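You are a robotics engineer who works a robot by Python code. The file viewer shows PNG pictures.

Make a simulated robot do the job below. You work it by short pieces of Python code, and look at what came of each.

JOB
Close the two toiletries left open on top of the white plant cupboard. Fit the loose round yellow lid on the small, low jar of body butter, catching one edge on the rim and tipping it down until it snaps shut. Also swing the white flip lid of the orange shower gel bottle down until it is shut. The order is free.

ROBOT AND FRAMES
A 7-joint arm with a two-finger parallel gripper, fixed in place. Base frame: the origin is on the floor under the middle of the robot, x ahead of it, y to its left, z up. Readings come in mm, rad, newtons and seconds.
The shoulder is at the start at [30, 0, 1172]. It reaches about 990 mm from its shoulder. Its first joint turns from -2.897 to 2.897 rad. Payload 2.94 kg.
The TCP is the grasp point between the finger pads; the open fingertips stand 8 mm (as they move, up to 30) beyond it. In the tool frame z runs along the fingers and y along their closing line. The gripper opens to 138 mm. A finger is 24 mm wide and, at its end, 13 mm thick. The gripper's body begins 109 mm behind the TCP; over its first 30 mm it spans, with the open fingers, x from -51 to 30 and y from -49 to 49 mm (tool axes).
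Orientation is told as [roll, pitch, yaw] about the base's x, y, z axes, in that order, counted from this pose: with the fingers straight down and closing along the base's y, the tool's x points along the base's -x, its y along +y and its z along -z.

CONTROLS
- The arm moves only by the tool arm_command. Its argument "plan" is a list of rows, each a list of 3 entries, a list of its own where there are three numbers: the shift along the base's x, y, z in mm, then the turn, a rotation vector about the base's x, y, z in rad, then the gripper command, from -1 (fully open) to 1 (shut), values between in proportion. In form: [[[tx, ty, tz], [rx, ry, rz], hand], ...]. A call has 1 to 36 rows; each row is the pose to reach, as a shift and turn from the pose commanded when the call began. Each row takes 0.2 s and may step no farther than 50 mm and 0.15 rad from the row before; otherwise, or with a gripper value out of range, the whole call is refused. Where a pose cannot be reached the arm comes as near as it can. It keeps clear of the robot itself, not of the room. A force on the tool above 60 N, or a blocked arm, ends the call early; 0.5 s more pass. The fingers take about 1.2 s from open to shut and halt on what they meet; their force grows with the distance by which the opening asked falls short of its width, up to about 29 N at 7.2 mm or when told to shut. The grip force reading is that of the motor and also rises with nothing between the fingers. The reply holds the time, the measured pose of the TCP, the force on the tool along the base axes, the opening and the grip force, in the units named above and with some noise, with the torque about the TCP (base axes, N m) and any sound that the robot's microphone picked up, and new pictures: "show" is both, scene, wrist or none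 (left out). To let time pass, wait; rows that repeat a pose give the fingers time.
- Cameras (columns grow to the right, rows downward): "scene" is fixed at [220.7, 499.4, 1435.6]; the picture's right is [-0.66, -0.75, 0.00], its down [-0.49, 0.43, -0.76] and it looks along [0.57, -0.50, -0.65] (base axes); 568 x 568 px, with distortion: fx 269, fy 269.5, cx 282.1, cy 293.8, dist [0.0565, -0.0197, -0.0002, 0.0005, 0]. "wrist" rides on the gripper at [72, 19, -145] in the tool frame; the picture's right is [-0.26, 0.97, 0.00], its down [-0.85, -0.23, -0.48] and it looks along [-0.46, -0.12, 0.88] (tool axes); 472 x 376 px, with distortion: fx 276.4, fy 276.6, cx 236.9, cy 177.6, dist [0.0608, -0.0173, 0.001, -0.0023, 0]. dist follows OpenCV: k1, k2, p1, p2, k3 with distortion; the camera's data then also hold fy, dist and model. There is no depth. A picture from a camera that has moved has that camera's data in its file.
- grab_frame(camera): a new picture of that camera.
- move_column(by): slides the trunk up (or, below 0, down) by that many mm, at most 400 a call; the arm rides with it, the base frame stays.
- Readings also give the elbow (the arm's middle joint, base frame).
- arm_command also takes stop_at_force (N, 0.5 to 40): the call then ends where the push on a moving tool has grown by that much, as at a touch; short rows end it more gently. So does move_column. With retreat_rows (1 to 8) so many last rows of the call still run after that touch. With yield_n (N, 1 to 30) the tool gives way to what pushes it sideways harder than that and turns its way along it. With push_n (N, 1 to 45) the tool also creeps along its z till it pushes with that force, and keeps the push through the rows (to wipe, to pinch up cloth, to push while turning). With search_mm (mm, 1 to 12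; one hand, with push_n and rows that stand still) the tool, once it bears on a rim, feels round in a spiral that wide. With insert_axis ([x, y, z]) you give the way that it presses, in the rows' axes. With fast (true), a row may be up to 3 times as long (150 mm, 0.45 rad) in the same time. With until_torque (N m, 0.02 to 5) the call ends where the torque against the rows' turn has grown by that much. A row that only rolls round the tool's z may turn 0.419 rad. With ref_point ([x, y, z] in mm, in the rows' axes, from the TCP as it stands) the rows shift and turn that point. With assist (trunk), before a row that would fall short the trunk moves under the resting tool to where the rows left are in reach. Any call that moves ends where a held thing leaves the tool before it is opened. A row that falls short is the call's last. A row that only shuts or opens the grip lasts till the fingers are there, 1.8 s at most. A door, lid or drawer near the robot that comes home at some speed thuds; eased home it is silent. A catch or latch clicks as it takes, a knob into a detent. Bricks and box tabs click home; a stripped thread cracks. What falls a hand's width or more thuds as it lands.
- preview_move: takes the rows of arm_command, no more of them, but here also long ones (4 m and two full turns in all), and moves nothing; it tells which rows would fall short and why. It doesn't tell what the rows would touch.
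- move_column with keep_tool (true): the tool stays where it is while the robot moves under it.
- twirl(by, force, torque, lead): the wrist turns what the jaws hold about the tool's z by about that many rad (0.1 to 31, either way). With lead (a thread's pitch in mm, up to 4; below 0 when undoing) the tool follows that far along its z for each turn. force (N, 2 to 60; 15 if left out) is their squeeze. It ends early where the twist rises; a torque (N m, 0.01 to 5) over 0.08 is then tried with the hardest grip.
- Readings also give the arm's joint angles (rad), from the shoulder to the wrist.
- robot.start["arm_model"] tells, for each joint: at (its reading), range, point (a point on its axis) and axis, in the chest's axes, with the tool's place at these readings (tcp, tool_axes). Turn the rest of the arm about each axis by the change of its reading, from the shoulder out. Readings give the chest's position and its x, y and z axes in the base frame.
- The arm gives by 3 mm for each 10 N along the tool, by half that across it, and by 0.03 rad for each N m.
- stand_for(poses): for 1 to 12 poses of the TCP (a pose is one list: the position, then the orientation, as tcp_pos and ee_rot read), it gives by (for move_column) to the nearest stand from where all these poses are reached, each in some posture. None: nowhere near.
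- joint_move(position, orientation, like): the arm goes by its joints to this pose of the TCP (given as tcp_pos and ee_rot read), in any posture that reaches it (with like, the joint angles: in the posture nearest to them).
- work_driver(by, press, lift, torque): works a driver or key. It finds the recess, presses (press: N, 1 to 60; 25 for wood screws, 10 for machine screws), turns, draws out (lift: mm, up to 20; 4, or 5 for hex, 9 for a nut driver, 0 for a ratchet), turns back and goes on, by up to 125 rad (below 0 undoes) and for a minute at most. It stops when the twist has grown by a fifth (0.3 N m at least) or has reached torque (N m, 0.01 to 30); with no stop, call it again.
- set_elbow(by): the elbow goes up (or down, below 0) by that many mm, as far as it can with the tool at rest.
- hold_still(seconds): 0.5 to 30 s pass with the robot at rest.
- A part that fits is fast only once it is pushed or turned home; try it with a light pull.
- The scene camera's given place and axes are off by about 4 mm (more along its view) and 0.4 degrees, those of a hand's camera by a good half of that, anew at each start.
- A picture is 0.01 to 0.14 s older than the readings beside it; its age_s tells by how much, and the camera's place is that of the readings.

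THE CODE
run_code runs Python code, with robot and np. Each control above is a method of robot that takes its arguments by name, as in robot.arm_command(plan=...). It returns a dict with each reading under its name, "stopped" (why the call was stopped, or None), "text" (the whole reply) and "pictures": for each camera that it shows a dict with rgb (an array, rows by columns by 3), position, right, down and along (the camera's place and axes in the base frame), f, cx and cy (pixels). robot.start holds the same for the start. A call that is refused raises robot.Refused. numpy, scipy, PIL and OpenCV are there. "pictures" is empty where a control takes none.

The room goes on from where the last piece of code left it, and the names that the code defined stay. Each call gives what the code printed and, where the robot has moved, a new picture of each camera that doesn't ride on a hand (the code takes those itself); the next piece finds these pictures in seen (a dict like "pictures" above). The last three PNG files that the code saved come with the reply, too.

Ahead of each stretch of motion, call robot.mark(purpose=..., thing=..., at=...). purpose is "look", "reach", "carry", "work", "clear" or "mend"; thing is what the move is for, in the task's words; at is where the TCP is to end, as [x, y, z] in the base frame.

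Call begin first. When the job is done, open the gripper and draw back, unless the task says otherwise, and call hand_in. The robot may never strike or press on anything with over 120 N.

Request:
begin()

```text
The code runs in /workdir/runs/start0.
time_s: 0.0
tcp_pos: [424.3, 306.5, 1213.1]
ee_rot: [-0.002, 0.002, 0.0]
ft_force: [-0.8, -0.5, 0.1]
wrist_torque: [-0.03, -0.01, 0.01]
finger_gap: 138.1
finger_force: 0.1
joint angles: [-0.876, 0.337, -0.29, 1.388, 0.096, 1.431, 0.588]
elbow: [135.8, 108.5, 1501.1]
trunk travel left (down, up): [-392.0, 61.0]
chest position: [0.1, -0.1, 1171.9]
chest axes: [[1.0, 0.0, 0.0], [0.0, 1.0, 0.0], [0.0, 0.0, 1.0]]
at 0 s; pictures: scene
```

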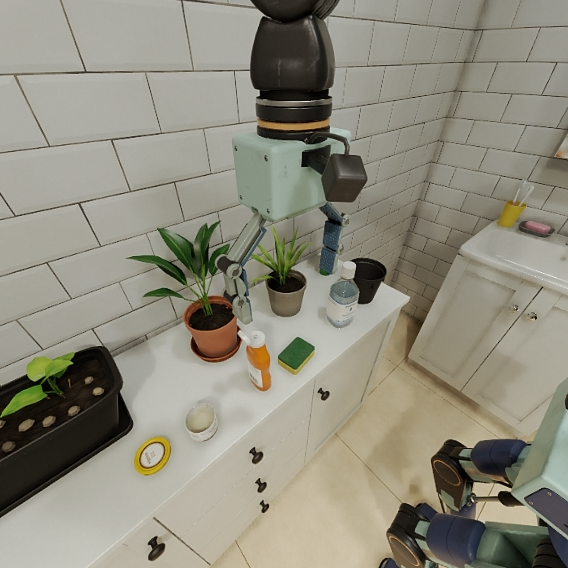

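```python
import cv2, json
from PIL import Image
print({k:v for k,v in robot.start.items() if k not in('pictures',)})
s=robot.grab_frame(camera='scene'); w=robot.grab_frame(camera='wrist')
print(s.keys())
S=s['pictures']['scene']; W=w['pictures']['wrist']
for P in (S,W): print({k:v for k,v in P.items() if k!='rgb'})
def crop(P,x0,y0,x1,y1,sc,name):
    im=P['rgb'][y0:y1,x0:x1]
    im=cv2.resize(im,None,fx=sc,fy=sc,interpolation=cv2.INTER_CUBIC)
    Image.fromarray(im).save(name)
crop(S,110,300,330,500,5,'a.png')
crop(W,0,0,472,376,2,'b.png')
```

```text
{'stopped': None, 'text': 'time_s: 0.0\ntcp_pos: [424.3, 306.5, 1213.1]\nee_rot: [-0.002, 0.002, 0.0]\nft_force: [-0.8, -0.5, 0.1]\nwrist_torque: [-0.03, -0.01, 0.01]\nfinger_gap: 138.1\nfinger_force: 0.1\njoint angles: [-0.876, 0.337, -0.29, 1.388, 0.096, 1.431, 0.588]\nelbow: [135.8, 108.5, 1501.1]\ntrunk travel left (down, up): [-392.0, 61.0]\nchest position: [0.1, -0.1, 1171.9]\nchest axes: [[1.0, 0.0, 0.0], [0.0, 1.0, 0.0], [0.0, 0.0, 1.0]]', 'time_s': 0.0, 'tcp_pos': [424.3, 306.5, 1213.1], 'ee_rot': [-0.002, 0.002, 0.0], 'ft_force': [-0.8, -0.5, 0.1], 'wrist_torque': [-0.03, -0.01, 0.01], 'finger_gap': 138.1, 'finger_force': 0.1, 'joint angles': [-0.876, 0.337, -0.29, 1.388, 0.096, 1.431, 0.588], 'elbow': [135.8, 108.5, 1501.1], 'trunk travel left (down, up)': [-392.0, 61.0], 'chest position': [0.1, -0.1, 1171.9], 'chest axes': [[1.0, 0.0, 0.0], [0.0, 1.0, 0.0], [0.0, 0.0, 1.0]], 'arm_model': {'at': [-0.87581, 0.3372, -0.2892, 1.38701, 0.09547, 1.431, 0.5887], 'range': [[-2.86234, 2.86234], [-1.46608, 2.05949], [-2.56563, 2.56563], [0.03491, 2.56563], [-2.86234, 2.86234], [-2.00713, 2.00713], [-3.00197, 3.00197]], 'point': [[30.0, 0.0, -140.0], [30.0, 0.0, 0.0], [52.9, 27.5, 101.9], [133.6, 109.0, 328.9], [228.0,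 176.0, 347.0], [424.0, 306.8, 313.8], [424.0, 306.8, 243.8]], 'axis': [[0.0, 0.0, -1.0], [-0.7681, 0.6403, 0.0], [0.2119, 0.2542, 0.9437], [-0.5638, 0.8205, -0.0944], [0.8235, 0.5499, -0.1393], [-0.5553, 0.8316, -0.0001], [0.0001, 0.0, -1.0]], 'slides': [False, False, False, False, False, False, False], 'tcp': [424.0, 306.8, 41.8], 'tool_axes': [[-1.0, 0.0, -0.0001], [0.0, 1.0, 0.0], [0.0001, 0.0, -1.0]]}}
dict_keys(['stopped', 'text', 'taken', 'pictures'])
{'position': array([ 220.7,  499.4, 1435.6]), 'right': array([-0.6587, -0.7524,  0.    ]), 'down': array([-0.4875,  0.4267, -0.7618]), 'along': array([ 0.5732, -0.5018, -0.6478]), 'f': 269.0, 'cx': 282.1, 'cy': 293.8, 'fy': 269.5, 'dist': array([ 0.0565, -0.0197, -0.0002,  0.0005,  0.    ]), 'model': 'radial', 'age_s': 0.024}
{'position': array([ 352.9,  327.2, 1358. ]), 'right': array([ 2.614e-01,  9.652e-01, -3.000e-04]), 'down': array([ 0.8488, -0.2297,  0.4762]), 'along': array([ 0.4595, -0.1248, -0.8794]), 'f': 276.4, 'cx': 236.9, 'cy': 177.6, 'fy': 276.6, 'dist': array([ 0.0608, -0.0173,  0.001 , -0.0023,  0.    ]), 'model': 'radial', 'age_s': 0.048}
at 0 s; pictures: a.png, b.png
```

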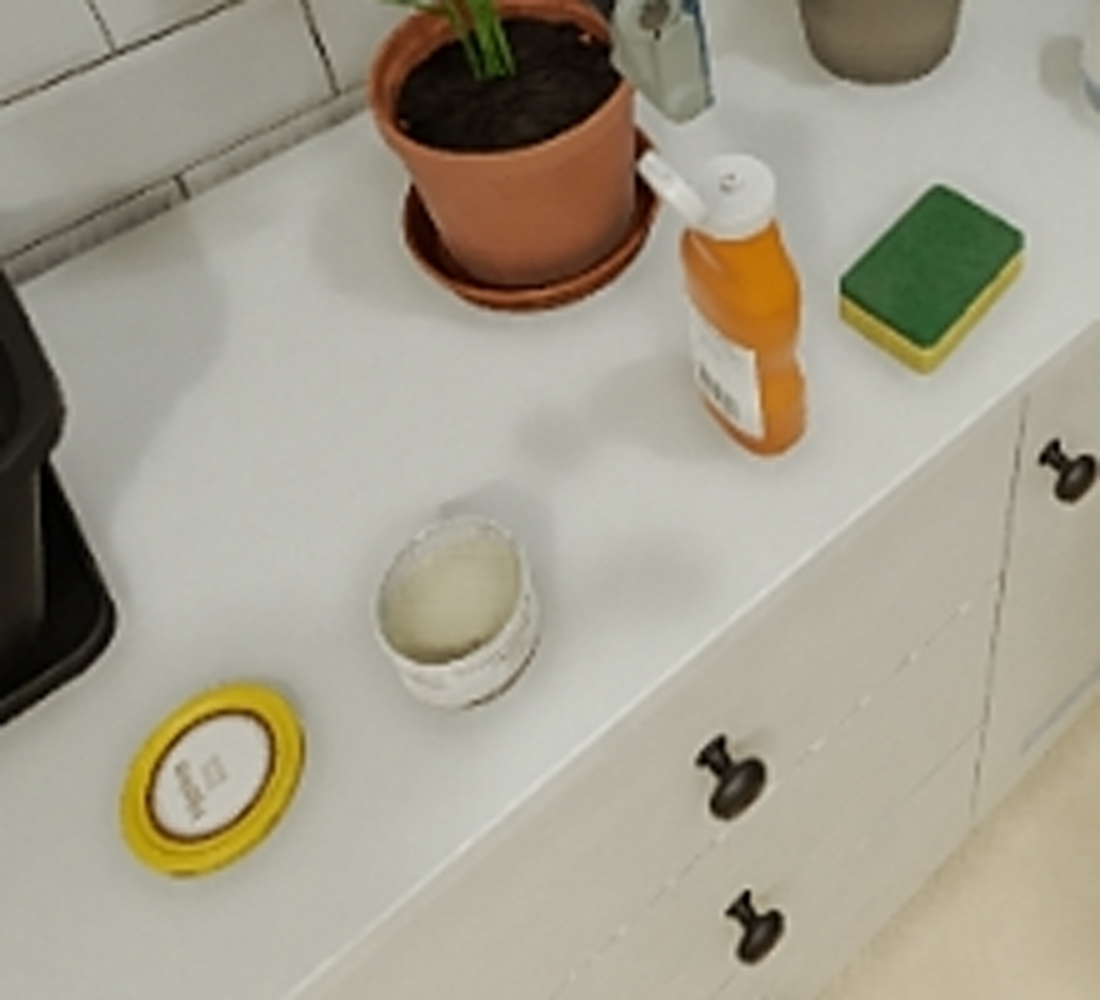

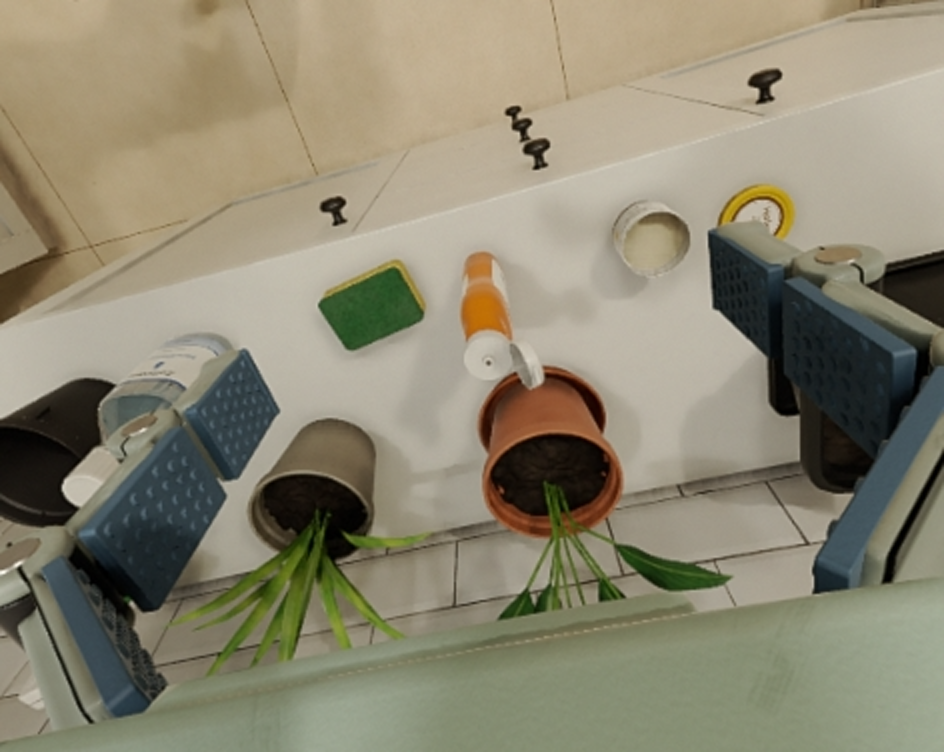

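```python
def KD(P):
    return np.array([[P['f'],0,P['cx']],[0,P['fy'],P['cy']],[0,0,1.]]), np.array(P['dist'],float)
def Rm(P):
    R=np.array([P['right'],P['down'],P['along']],float)
    u,_,vt=np.linalg.svd(R); return u@vt
def ray(P,u,v):
    K,D=KD(P)
    p=cv2.undistortPoints(np.array([[[u,v]]],float),K,D)[0,0]
    d=Rm(P).T@np.array([p[0],p[1],1.]); return np.array(P['position'],float), d/np.linalg.norm(d)
def proj(P,X):
    K,D=KD(P); X=np.atleast_2d(np.array(X,float))
    c=(X-np.array(P['position']))@Rm(P).T
    return cv2.projectPoints(c.reshape(-1,1,3),np.zeros(3),np.zeros(3),K,D)[0].reshape(-1,2)
def onz(P,u,v,z):
    o,d=ray(P,u,v); return o+d*(z-o[2])/d[2]
def tri(*obs):
    A=np.zeros((3,3));b=np.zeros(3);rs=[]
    for P,u,v in obs:
        o,d=ray(P,u,v);M=np.eye(3)-np.outer(d,d);A+=M;b+=M@o;rs.append((o,M))
    X=np.linalg.solve(A,b)
    return X.round(1),[round(float(np.linalg.norm(M@(X-o))),1) for o,M in rs]
def avg(cam,n=8):
    fr=[robot.grab_frame(camera=cam)['pictures'][cam] for i in range(n)]
    P=dict(fr[-1]); P['rgb']=np.mean([f['rgb'].astype(float) for f in fr],0).round().astype(np.uint8)
    for k in ('position','right','down','along'): P[k]=np.mean([f[k] for f in fr],0)
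    return P
def view(P,x0,y0,x1,y1,sc,name,curves=(),step=10,gain=None):
    im=P['rgb'][y0:y1,x0:x1]
    im=cv2.resize(im,None,fx=sc,fy=sc,interpolation=cv2.INTER_CUBIC)
    if gain: im=np.clip((im.astype(float)-gain[0])*255/(gain[1]-gain[0]),0,255).astype(np.uint8)
    im=np.ascontiguousarray(im)
    for x in range((x0//step+1)*step,x1,step):
        X=int((x-x0+.5)*sc); cv2.line(im,(X,0),(X,8),(255,0,0),1); cv2.putText(im,str(x),(X-12,20),0,.4,(255,0,0),1)
    for y in range((y0//step+1)*step,y1,step):
        Y=int((y-y0+.5)*sc); cv2.line(im,(0,Y),(8,Y),(255,0,0),1); cv2.putText(im,str(y),(10,Y+4),0,.4,(255,0,0),1)
    cols=[(255,0,0),(0,0,255),(0,160,0),(255,0,255),(0,200,200)]
    for i,c in enumerate(curves):
        q=(proj(P,c)-[x0,y0]+.5)*sc
        for p in q: cv2.circle(im,(int(p[0]),int(p[1])),1,cols[i%5],-1)
    Image.fromarray(im).save(name)
S0=avg('scene'); W0=avg('wrist')
view(S0,125,385,235,490,9,'a.png')
view(W0,295,80,410,150,9,'b.png')
view(S0,225,315,325,400,10,'c.png')
print(tri((S0,110+731/5-.5,300+183/5-.5),(W0,488.5/2-.5,361/2-.5)))
print('sponge',tri((S0,110+940/5-.5,300+184/5-.5),(W0,350/2-.5,350/2-.5)))
print('sponge',tri((S0,110+925/5-.5,300+347/5-.5),(W0,396/2-.5,265/2-.5)))
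print('jar',tri((S0,110+453/5-.5,300+590/5-.5),(W0,655/2-.5,243/2-.5)))
print('lid',tri((S0,110+212/5-.5,300+776/5-.5),(W0,757/2-.5,218/2-.5)))
print('knob',tri((S0,110+740/5-.5,300+788/5-.5),(W0,537/2-.5,146/2-.5)))
```

```text
(array([560.5, 281.6, 972.4]), [0.9, 0.9])
sponge (array([584.2, 124. , 830.6]), [2.2, 2.2])
sponge (array([510.3, 202.6, 825.3]), [0.0, 0.0])
jar (array([547.8, 450.4, 846. ]), [0.0, 0.0])
lid (array([563.8, 557.7, 810. ]), [0.9, 0.9])
knob (array([463.5, 372.9, 657.3]), [1.2, 1.2])
at 0 s; pictures: a.png, b.png, c.png
```

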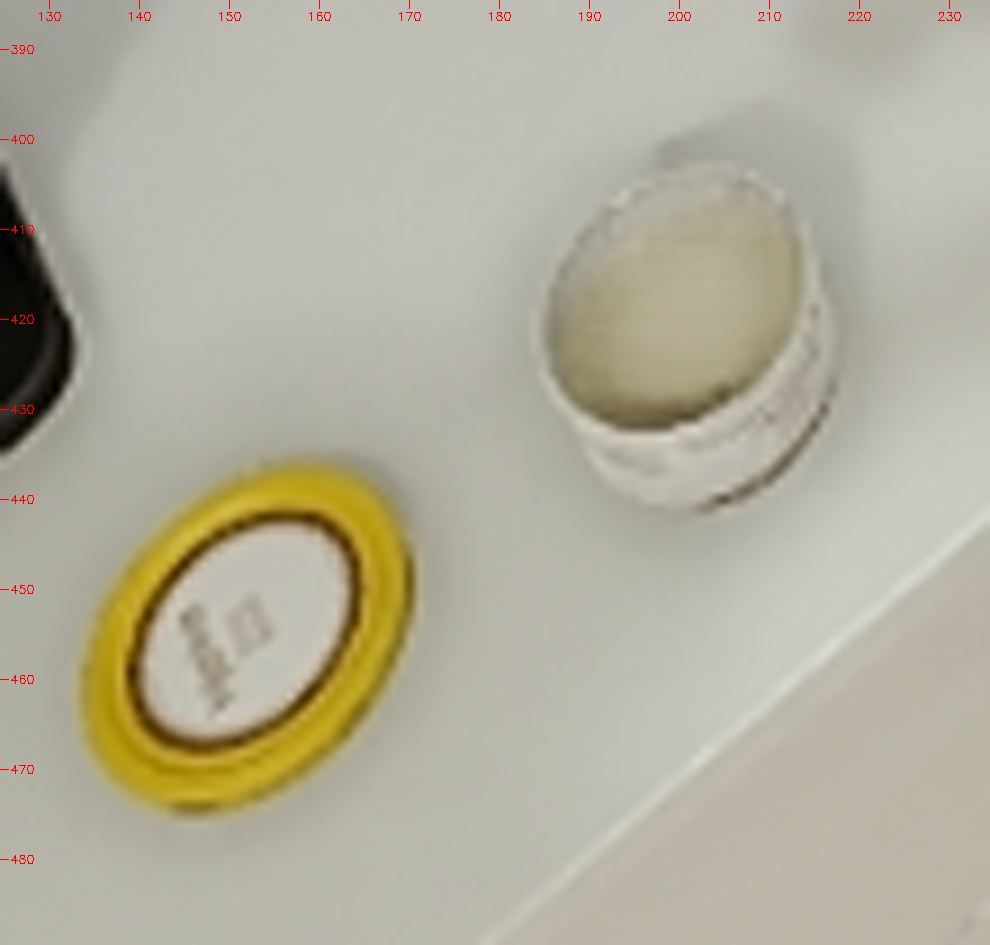

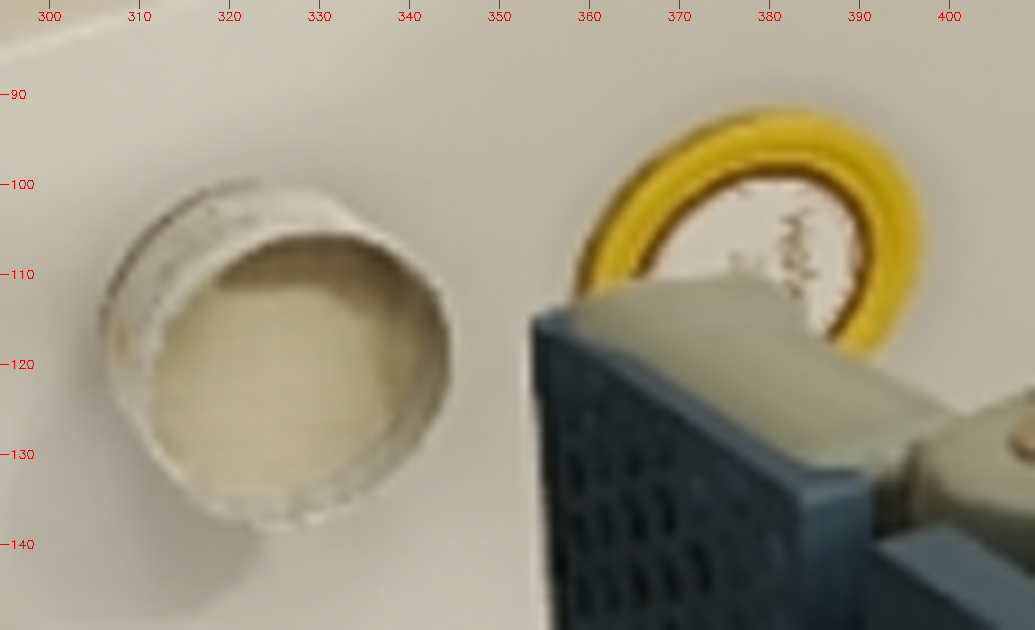

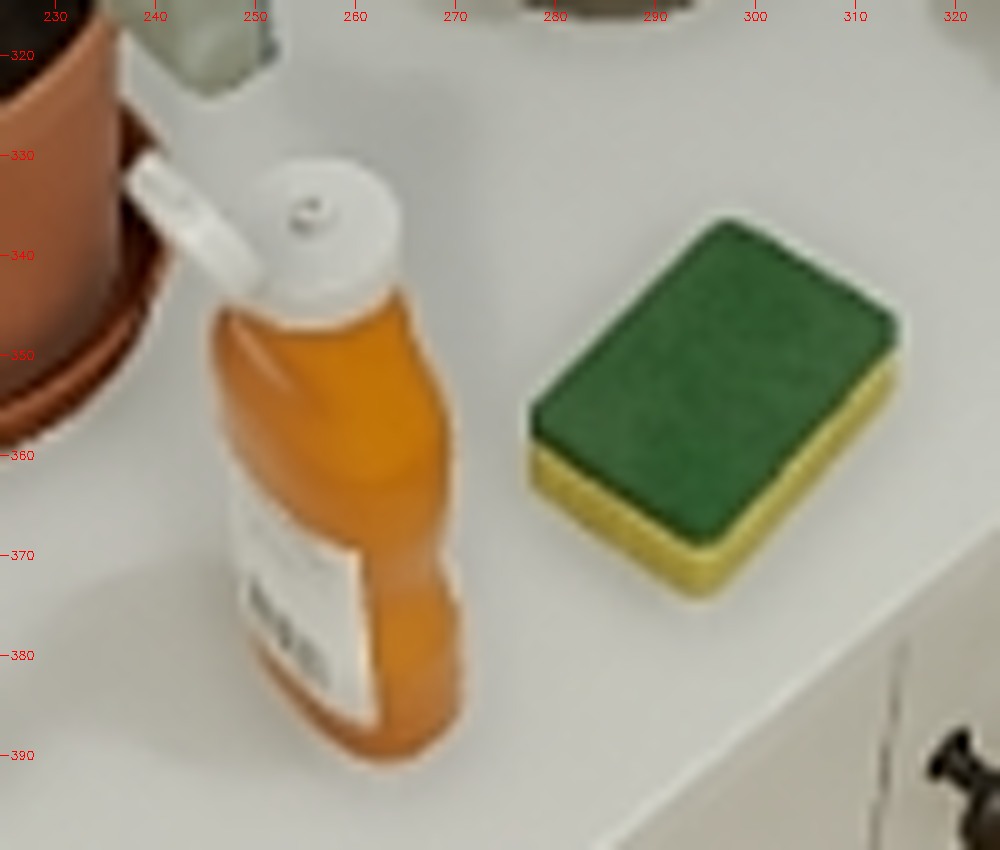

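```python
from scipy.optimize import least_squares
from scipy.spatial.transform import Rotation as Rot
from scipy.ndimage import map_coordinates
def circ(c,r,n=60,N=(0,0,1)):
    N=np.array(N,float);N/=np.linalg.norm(N)
    a=np.cross([0,1,0] if abs(N[1])<.9 else [1,0,0],N);a/=np.linalg.norm(a);b=np.cross(N,a)
    t=np.linspace(0,2*np.pi,n,endpoint=False)[:,None]
    return np.array(c)+r*(np.cos(t)*a+np.sin(t)*b)
def px(pts,x0,y0,sc): return np.array(pts,float)/sc+[x0-.5,y0-.5]
def fitcirc(obs,x0,fixz=None):
    def f(p):
        z=p[2] if fixz is None else fixz
        r=[]
        for P,pts in obs:
            for u,v in pts:
                X=onz(P,u,v,z); r.append(np.hypot(*(X[:2]-p[:2]))-p[3])
        return r+([p[2]-fixz] if fixz is not None else [])
    s=least_squares(f,x0,loss='soft_l1',f_scale=.5); return s.x.round(1), np.std(s.fun).round(2)
ringS=px([(280,516),(340,535),(357,590),(325,670),(270,725),(200,748),(150,725),(132,670),(160,595),(215,538)],125,385,9)
ringW=px([(641,272),(670,222),(720,183),(780,169),(835,186),(863,235),(858,290),(835,333)],295,80,9)
print('ring',fitcirc([(S0,ringS),(W0,ringW)],[560,557,810,30]))
outS=px([(300,463),(380,490),(413,570),(385,680),(300,772),(195,815),(110,775),(81,690),(115,585),(200,497)],125,385,9)
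outW=px([(577,290),(605,205),(680,137),(780,107),(870,130),(918,205),(915,290),(880,355)],295,80,9)
print('lid',fitcirc([(S0,outS),(W0,outW)],[560,557,810,40]))
jS=px([(700,162),(775,185),(815,260),(790,350),(720,417),(640,438),(565,405),(540,330),(570,245),(625,192)],125,385,9)
jW=px([(310,230),(400,255),(450,335),(430,435),(365,502),(285,527),(195,495),(147,410),(160,325),(225,257)],295,80,9)
print('jar',fitcirc([(S0,jS),(W0,jW)],[548,450,846,36]))
# cupboard front edge
for z in (790,800,810):
    print(z,[onz(S0,u,v,z).round() for u,v in [(178,489.5),(234.5,441),(284,399.5),(324.5,365.5)]],[onz(W0,u,v,z).round() for u,v in [(295,85.3),(310,80),(177,116)]])
view(W0,215,115,295,205,11,'c.png')
view(S0,0,150,420,568,2,'a.png',step=50)
view(S0,200,110,380,340,5,'b.png',step=20)
```

```text
ring (array([568.5, 558.4, 805.7,  24. ]), np.float64(0.35))
lid (array([567.8, 557.9, 804.9,  36.3]), np.float64(0.78))
jar (array([549.5, 450.7, 845.5,  32.1]), np.float64(0.85))
790 [array([480., 545., 790.]), array([481., 413., 790.]), array([480., 266., 790.]), array([480., 114., 790.])] [array([480., 411., 790.]), array([478., 441., 790.]), array([477., 165., 790.])]
800 [array([476., 544., 800.]), array([477., 415., 800.]), array([476., 270., 800.]), array([476., 120., 800.])] [array([478., 410., 800.]), array([476., 439., 800.]), array([475., 168., 800.])]
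810 [array([472., 543., 810.]), array([473., 416., 810.]), array([472., 274., 810.]), array([472., 126., 810.])] [array([476., 408., 810.]), array([474., 437., 810.]), array([473., 170., 810.])]
at 0 s; pictures: c.png, a.png, b.png
```

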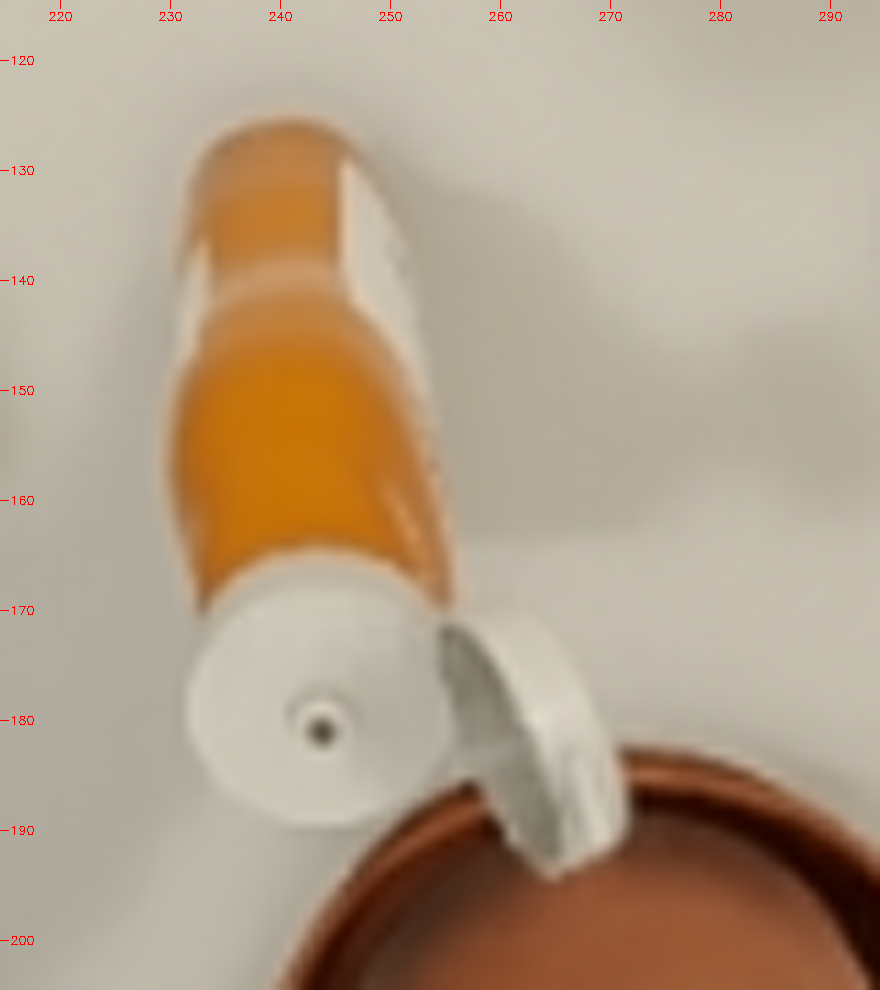

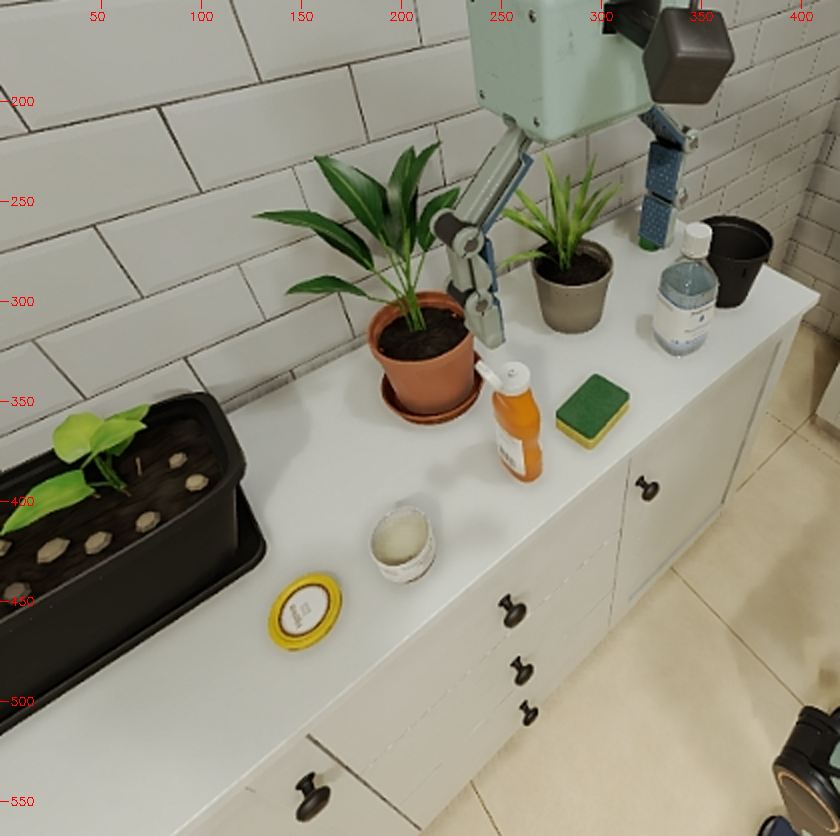

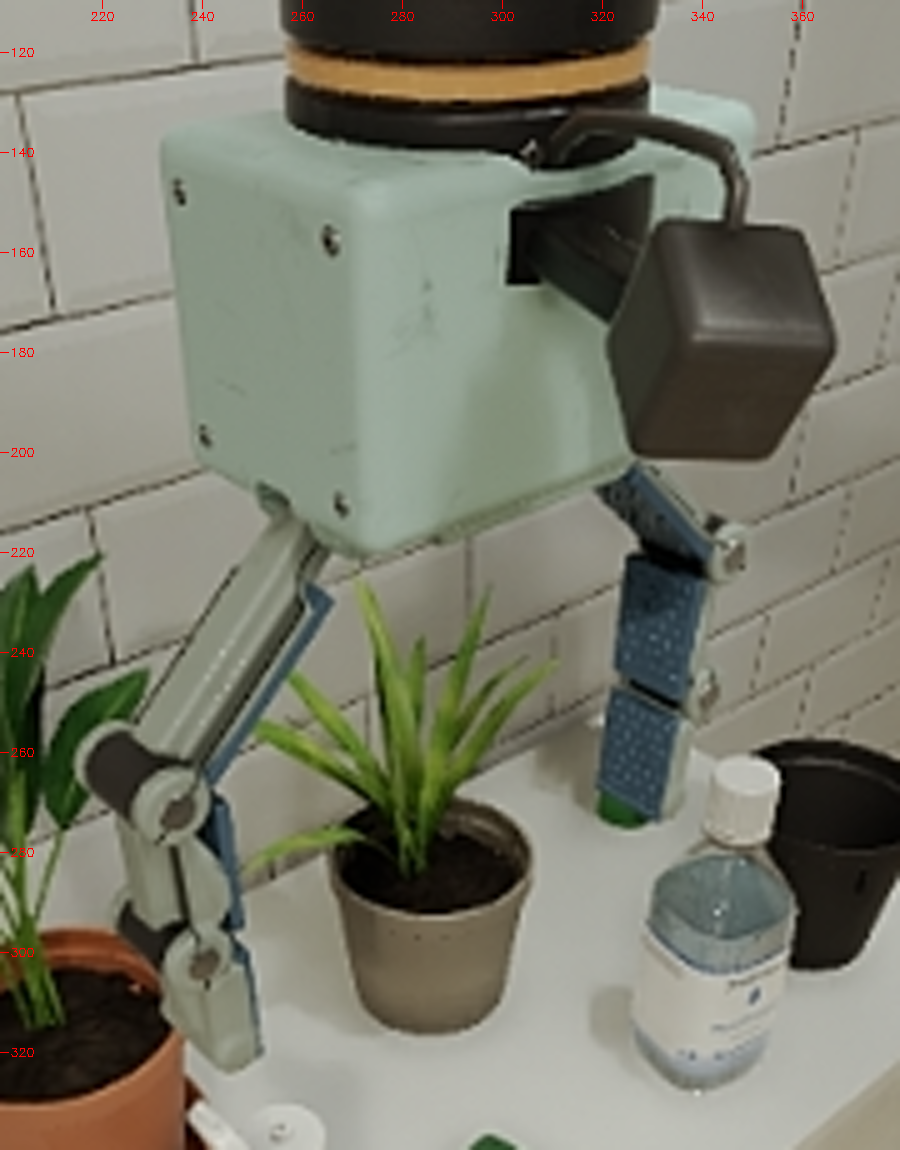

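```python
R0=np.diag([-1.,1,-1])
def Rtool(rpy): return Rot.from_euler('xyz',rpy).as_matrix()@R0
def rpy_of(R): return Rot.from_matrix(R@R0.T).as_euler('xyz')
def ori(yaw,lean,roll=0): # degrees; lean>0: fingers point outward
    return Rtool(np.radians([roll,-lean,yaw]))
st=robot.start
p0=np.array(st['tcp_pos']);Rt0=Rtool(st['ee_rot'])
def toolcam(P,p,R):
    Q=dict(P);Q['position']=R.T@(P['position']-p)
    for k in('right','down','along'):Q[k]=R.T@P[k]
    return Q
T0=toolcam(W0,p0,Rt0); print({k:T0[k] for k in('position','right','down','along')})
def ony(P,u,v,y):
    o,d=ray(P,u,v); return o+d*(y-o[1])/d[1]
for u,v,y in [(353.5,115,69),(356.3,155,69),(122.5,174,-69),(139.5,205,-69)]: print(ony(T0,u,v,y).round(1))
print('planter tray',onz(S0,133,423,805).round(),onz(S0,125,435,805).round(),onz(S0,0,517,805).round())
print('planter top',[onz(S0,121,383,z).round() for z in(900,930,960)])
print('pot',tri((S0,211,316),(W0,276,242)))
print('leaf',tri((S0,127,258),(W0,366,289)))
print('wall',onz(S0,112,357,800).round())
for lean in (12,14,16,18,20,22):
    R=ori(45,lean); p=np.array([568,558,803.])-R[:,2]*25
    rv=Rot.from_matrix(R@Rt0.T).as_rotvec()
    print(lean, robot.preview_move(plan=[[list(p-p0),list(rv),-0.3]])['text'])
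view(W0,330,100,472,310,5,'a.png')
view(W0,0,150,170,370,5,'b.png')
```

```text
{'position': array([  71.68965701,   20.41044497, -144.79802075]), 'right': array([-0.26140008,  0.96519762, -0.0021532 ]), 'down': array([-0.8478459 , -0.23065533, -0.47743629]), 'along': array([-0.46125788, -0.12304279,  0.87872708])}
[16.  69.  -0.7]
[-7.5 69.  -0.9]
[ 12.  -69.    9.1]
[-12.3 -69.    9.6]
planter tray [661. 566. 805.] [646. 588. 805.] [648. 800. 805.]
planter top [array([701., 546., 900.]), array([674., 544., 930.]), array([647., 541., 960.])]
pot (array([746. , 302.2, 914.5]), [5.0, 5.0])
leaf (array([ 686.4,  421.5, 1146.2]), [35.8, 35.8])
wall [892. 548. 800.]
12 would fall short: row 1 (row 1: the arm is stretched; short by 5.0 mm and 0.0 rad; the last pose is in reach with the trunk moved by -50.0 mm; with assist the robot looks for a place from which the rows are in reach)
14 every row is in reach
16 every row is in reach
18 every row is in reach
20 every row is in reach
22 every row is in reach
at 0 s; pictures: scene, a.png, b.png
```

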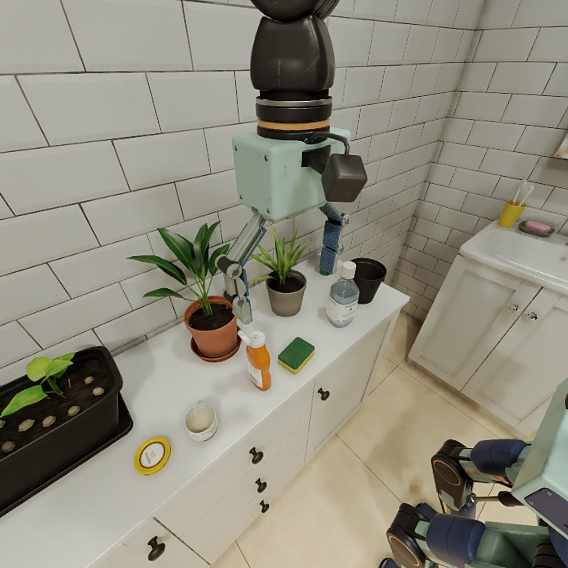

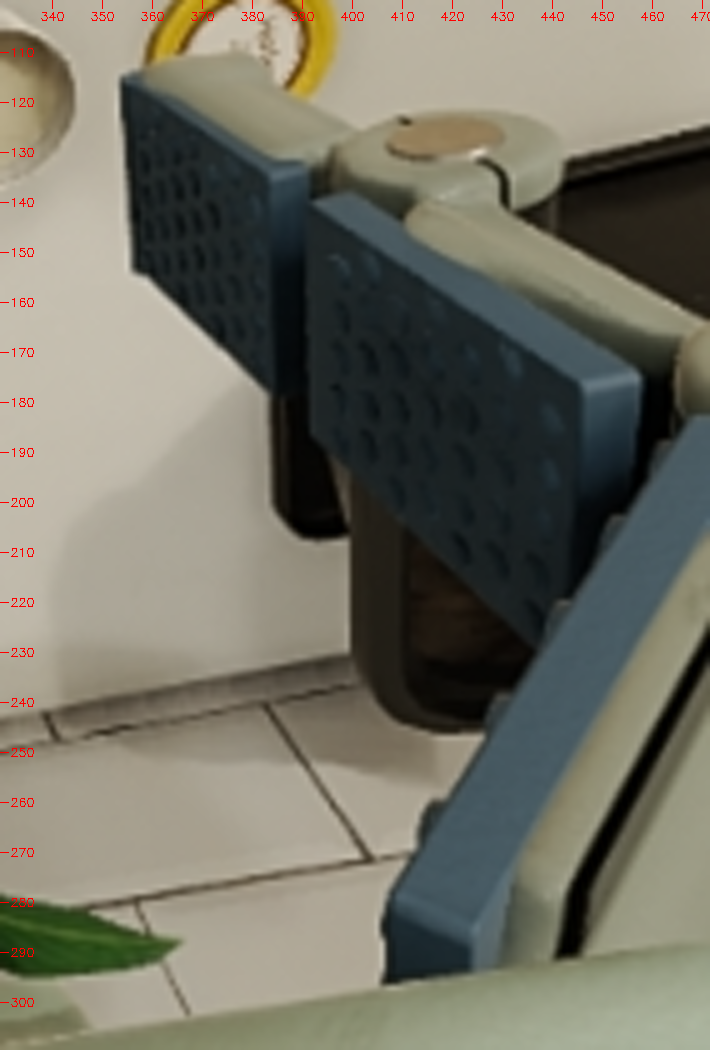

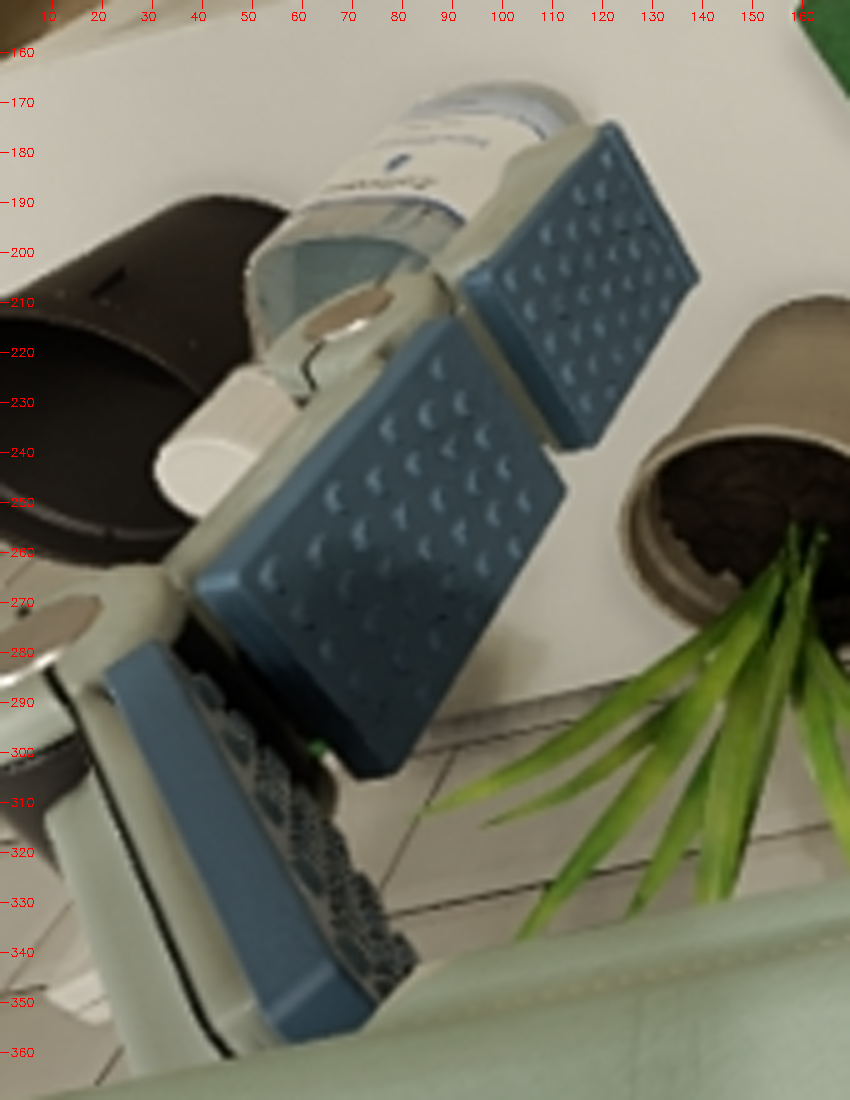

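```python
cp=np.array([424.0,306.8,1213.7]); cR=Rtool([0,0,0]); ch=-1.0
def hand(gap): return float(np.clip(1-gap/69.,-1,1))
def rows_to(poses):
    return [[[float(x) for x in p-cp],[float(x) for x in Rot.from_matrix(R@cR.T).as_rotvec()],float(h)] for p,R,h in poses]
def seg(a,b,n=None,via=None,ease=True,mm=40,rad=.12):
    (pa,Ra,ha),(pb,Rb,hb)=a,b
    rv=Rot.from_matrix(Rb@Ra.T).as_rotvec()
    L=np.linalg.norm(pb-pa) if via is None else np.linalg.norm(via-pa)+np.linalg.norm(pb-via)
    if n is None: n=max(2,int(np.ceil(max(L/mm,np.linalg.norm(rv)/rad)*(1.5 if ease else 1))))
    out=[]
    for i in range(1,n+1):
        t=i/n; s=t*t*(3-2*t) if ease else t
        p=pa+(pb-pa)*s if via is None else (1-s)**2*pa+2*s*(1-s)*via+s*s*pb
        out.append((p,Rot.from_rotvec(rv*s).as_matrix()@Ra,ha+(hb-ha)*s))
    return out
log=[]
def run(poses,**kw):
    global cp,cR,ch,last
    r=robot.arm_command(plan=rows_to(poses),**kw); last=r; log.append(r)
    if r['stopped']:
        cp=np.array(r['tcp_pos']);cR=Rtool(r['ee_rot']);ch=poses[-1][2]
    else: cp,cR,ch=poses[-1]
    print(r['text']); print('cmd',np.round(cp,1),rpy_of(cR).round(3))
    return r
def cur(): return (cp.copy(),cR.copy(),ch)
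Rg=ori(44,17)
pg=np.array([568,558,805.])-Rg[:,2]*25
pre=pg-Rg[:,2]*95
path=seg(cur(),(pre,Rg,hand(92)),via=pre-Rg[:,2]*150)
print(pre,len(path),robot.preview_move(plan=rows_to(path))['text'])
robot.mark(purpose='reach',thing='round yellow lid',at=[float(x) for x in pg])
r=run(path)
W1=avg('wrist');S1=avg('scene');P1=cur()
view(W1,0,0,472,376,2,'a.png',step=50)
```

```text
[542.76224756 533.62818576 919.75657072] 16 every row is in reach
time_s: 3.5
tcp_pos: [542.1, 533.2, 919.8]
ee_rot: [0.002, -0.295, 0.762]
ft_force: [0.0, -0.4, 0.3]
wrist_torque: [0.01, -0.03, -0.01]
finger_gap: 92.0
finger_force: 0.1
joint angles: [-0.827, 1.084, -0.042, 0.962, 0.035, 0.803, 0.03]
elbow: [260.2, 245.6, 1311.1]
joints allow a turn about the tool's z of: [3.316, -3.491]
trunk travel left (down, up): [-392.0, 61.0]
chest position: [0.1, -0.1, 1171.9]
chest axes: [[1.0, 0.0, 0.0], [0.0, 1.0, 0.0], [0.0, 0.0, 1.0]]
cmd [542.8 533.6 919.8] [-0.    -0.297  0.768]
at 4 s; pictures: scene, a.png
```

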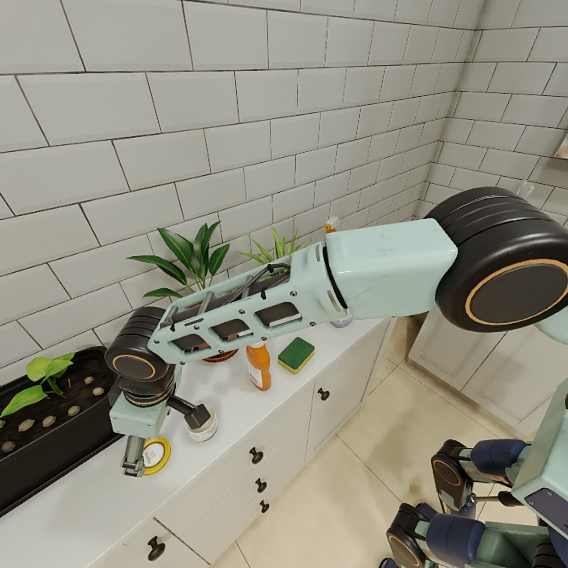

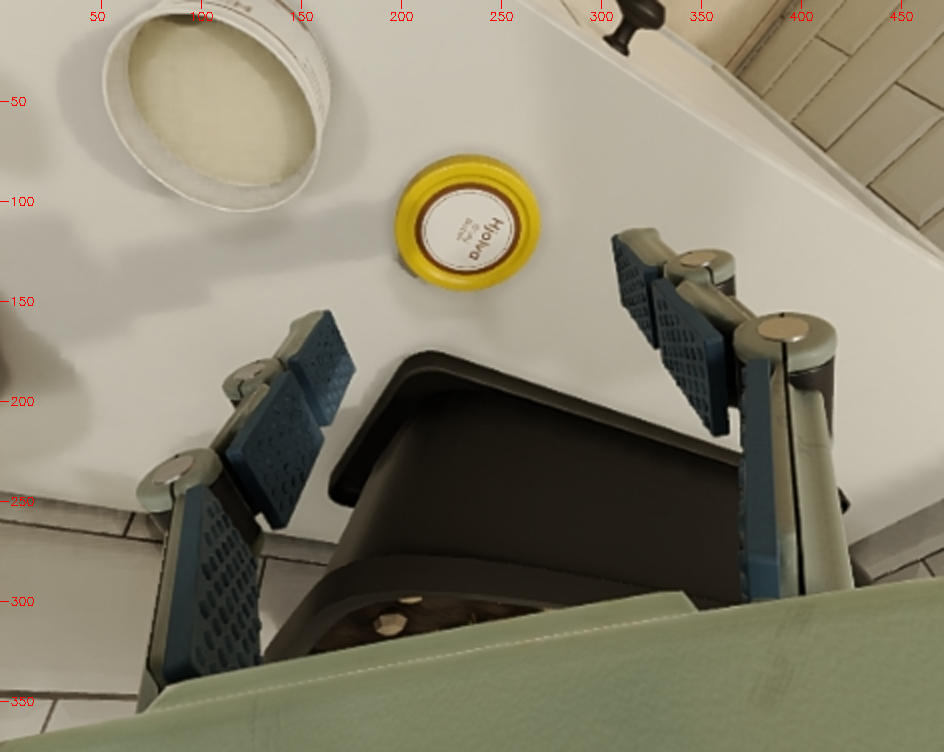

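```python
view(W1,185,65,285,155,10,'a.png')
view(W1,40,0,180,120,8,'b.png')
view(W1,135,100,345,225,5,'c.png')
```

```text
at 4 s; pictures: a.png, b.png, c.png
```

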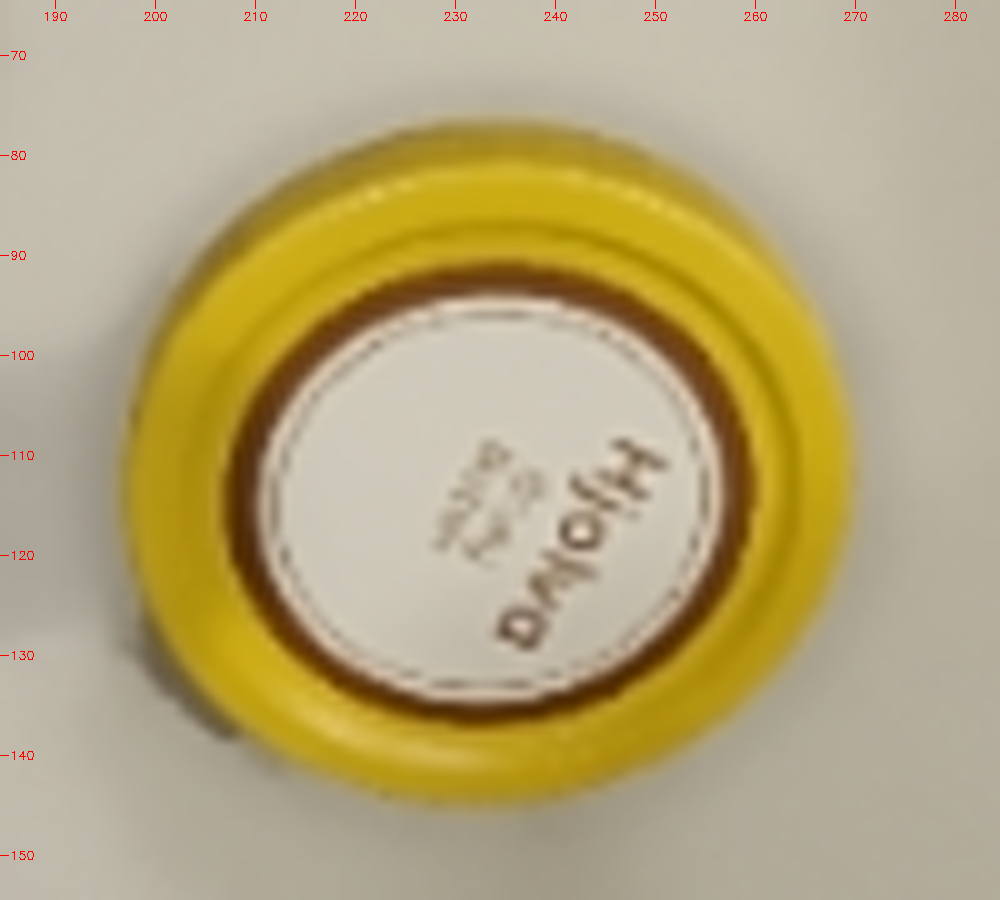

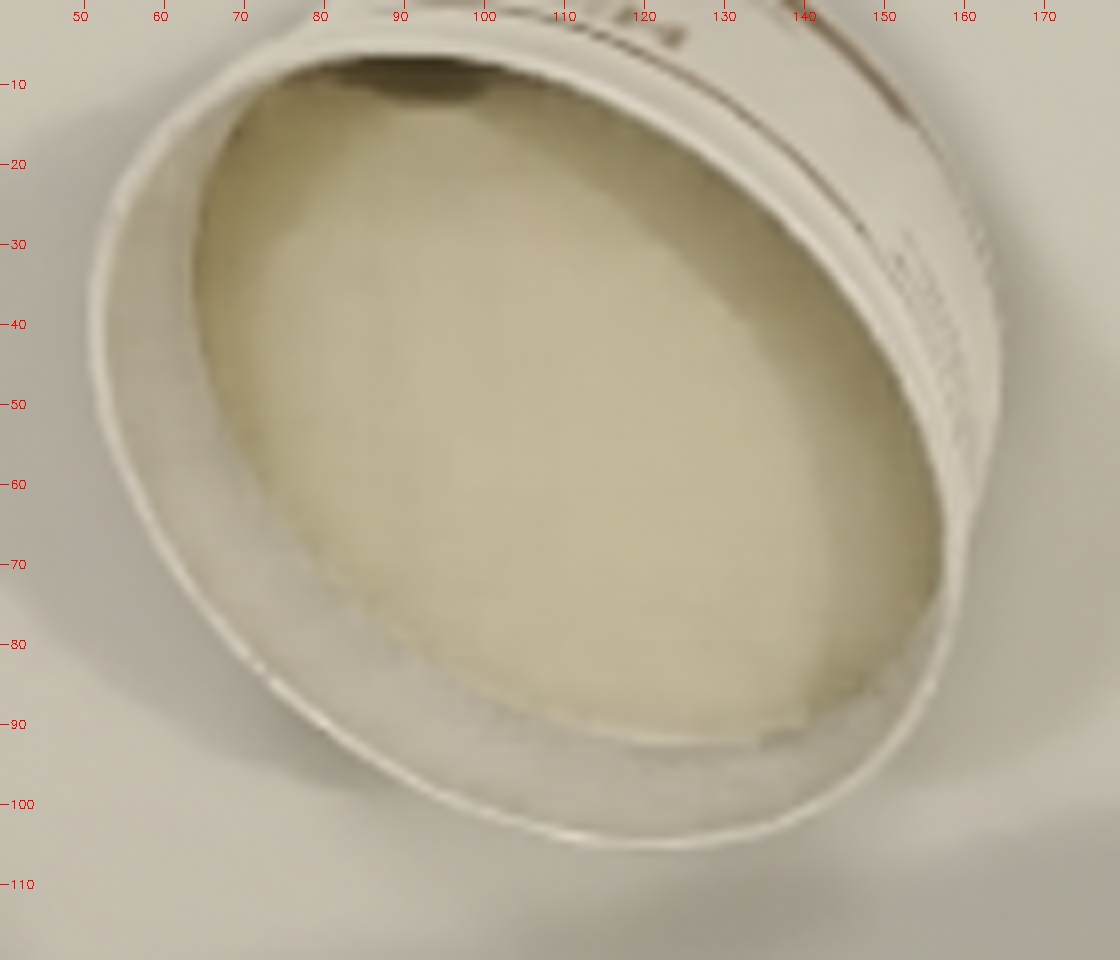

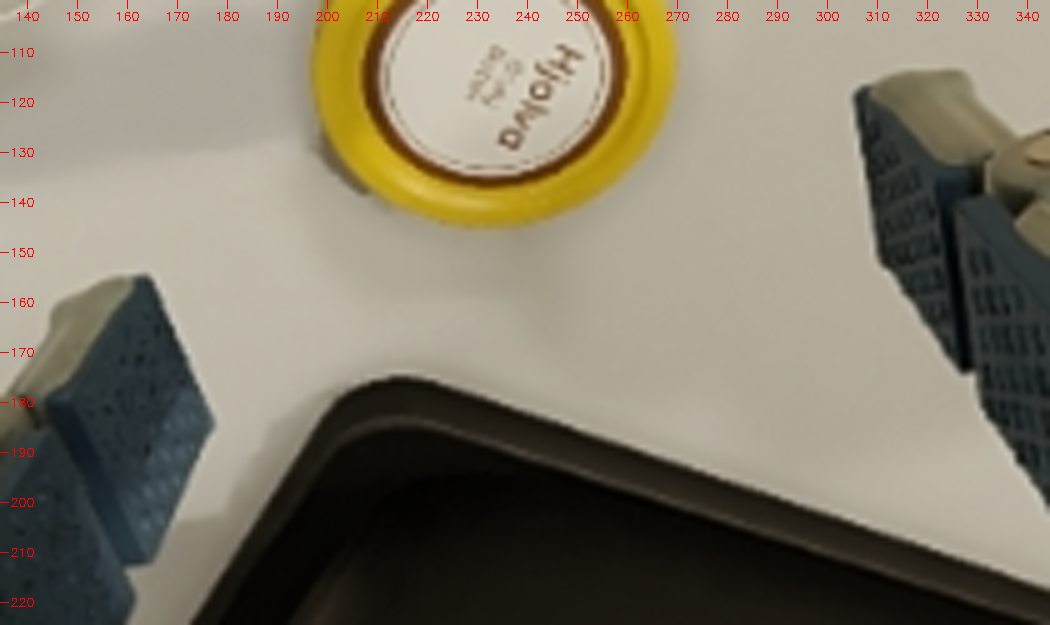

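```python
def snap(P,c,r,mode,chan,w=3,n=48,N=(0,0,1),keep=None):
    im=chan(P['rgb'].astype(float))
    a=proj(P,circ(c,r,n,N)); t=np.roll(a,-1,0)-np.roll(a,1,0); nn=np.c_[t[:,1],-t[:,0]]; nn/=np.linalg.norm(nn,axis=1)[:,None]
    nn*=np.sign(np.sum(nn*(a-a.mean(0)),1))[:,None]
    s=np.linspace(-w,w,int(20*w)+1); out=[]
    for p,d in zip(a,nn):
        if keep is not None and not keep(p): continue
        q=p+s[:,None]*d
        if q.min()<1 or q[:,0].max()>im.shape[1]-2 or q[:,1].max()>im.shape[0]-2: continue
        v=map_coordinates(im,[q[:,1],q[:,0]],order=3)
        g={'min':-v,'max':v,'fall':-np.gradient(v),'rise':np.gradient(v)}[mode]
        k=np.argmax(g)
        if 1<k<len(s)-2: out.append(q[k])
    return np.array(out)
G=lambda a:a[...,1]; YB=lambda a:a[...,0]-a[...,2]; BL=lambda a:-a[...,2]
ring1=px([(500,278),(670,340),(738,490),(660,650),(485,714),(320,660),(243,500),(320,345)],185,65,10)
c,_=fitcirc([(S0,ringS),(W0,ringW),(W1,ring1)],[560,557,810,30]);print(c,_)
def refine(P,pts,z,mode,chan,w=2,keep=None):
    c,_=fitcirc([(P,pts)],[*onz(P,*pts.mean(0),z),30],fixz=z)
    q=snap(P,c[:3],c[3],mode,chan,w,keep=keep); print(len(q),fitcirc([(P,q)],c,fixz=z)); return q
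rS=refine(S0,ringS,c[2],'min',G); rW0=refine(W0,ringW,c[2],'min',G,keep=lambda p:p[1]<109 or(p[0]>388 and p[1]<115)); rW1=refine(W1,ring1,c[2],'min',G)
j1=px([(98,320),(130,185),(230,88),(400,46),(620,100),(800,235),(915,390),(955,560),(925,695),(820,800),(660,843),(480,812),(290,695),(150,520)],40,0,8)
cj,_=fitcirc([(S0,jS),(W0,jW),(W1,j1)],[548,450,846,36]);print(cj,_)
jW1=refine(W1,j1,cj[2],'max',G,1.5)
o1=px([(122,480),(150,620),(250,740),(370,792),(480,806),(620,780),(750,700),(830,590),(857,460)],185,65,10)
b1=px([(170,310),(240,212),(350,148),(500,118),(640,145),(750,220),(815,310)],185,65,10)
for z in (795,798,801,804,807,810): print(z,'far',fitcirc([(W1,o1)],c,fixz=z),'near',fitcirc([(W1,b1)],c,fixz=z),'ring',fitcirc([(W1,rW1)],c,fixz=z))
# nominal wrist mount
def pose_avg(n=0): pass
T1=toolcam(W1,np.array(last['tcp_pos']),Rtool(last['ee_rot'])); print({k:T1[k].round(4) for k in('position','right','down','along')})
for (u,v),y in zip(px([(853,90),(878,262),(149,275),(215,425)],135,100,5),(47,47,-47,-47)): print(ony(T1,u,v,y).round(1))
print(robot.grab_frame(camera='wrist')['text'])
print([robot.grab_frame(camera='wrist')['pictures']['wrist']['position'] for i in range(4)])
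```

```text
[569.8 558.3 803.8  24.3] 1.37
48 (array([569.1, 558.3, 803.8,  24. ]), np.float64(0.16))
25 (array([570. , 559.3, 803.8,  24.2]), np.float64(0.17))
48 (array([571.1, 555.1, 803.8,  24.3]), np.float64(0.33))
[545.6 448.4 855.7  30.7] 1.74
48 (array([545.9, 447.4, 855.7,  30.3]), np.float64(0.13))
795 far (array([575.9, 558.5, 795. ,  37.3]), np.float64(0.13)) near (array([570.6, 555.4, 795. ,  34.9]), np.float64(0.14)) ring (array([575.6, 558.3, 795. ,  25.2]), np.float64(0.34))
798 far (array([574.3, 557.4, 798. ,  36.8]), np.float64(0.13)) near (array([569.1, 554.4, 798. ,  34.5]), np.float64(0.14)) ring (array([574.1, 557.2, 798. ,  24.9]), np.float64(0.34))
801 far (array([572.8, 556.4, 801. ,  36.3]), np.float64(0.13)) near (array([567.7, 553.3, 801. ,  34.1]), np.float64(0.14)) ring (array([572.5, 556.1, 801. ,  24.6]), np.float64(0.33))
804 far (array([571.2, 555.3, 804. ,  35.9]), np.float64(0.13)) near (array([566.2, 552.3, 804. ,  33.6]), np.float64(0.14)) ring (array([571. , 555. , 804. ,  24.3]), np.float64(0.33))
807 far (array([569.7, 554.2, 807. ,  35.4]), np.float64(0.12)) near (array([564.7, 551.2, 807. ,  33.2]), np.float64(0.13)) ring (array([569.4, 554. , 807. ,  24. ]), np.float64(0.32))
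810 far (array([568.2, 553.1, 810. ,  35. ]), np.float64(0.12)) near (array([563.2, 550.2, 810. ,  32.8]), np.float64(0.13)) ring (array([567.9, 552.9, 810. ,  23.7]), np.float64(0.32))
{'position': array([  70.583 ,   18.2287, -146.2023]), 'right': array([-2.603e-01,  9.655e-01,  1.000e-04]), 'down': array([-0.8507, -0.2293, -0.473 ]), 'along': array([-0.4567, -0.1233,  0.8811])}
[11.4 47.  26.6]
[-13.4  47.   27.7]
[ 12.4 -47.   22.3]
[-11.5 -47.   22.8]
taken
[array([ 450.1,  470.2, 1039.2]), array([ 450.1,  470.2, 1039.2]), array([ 450.1,  470.2, 1039.2]), array([ 450.1,  470.2, 1039.2])]
at 4 s; pictures: none, as the robot has not moved
```

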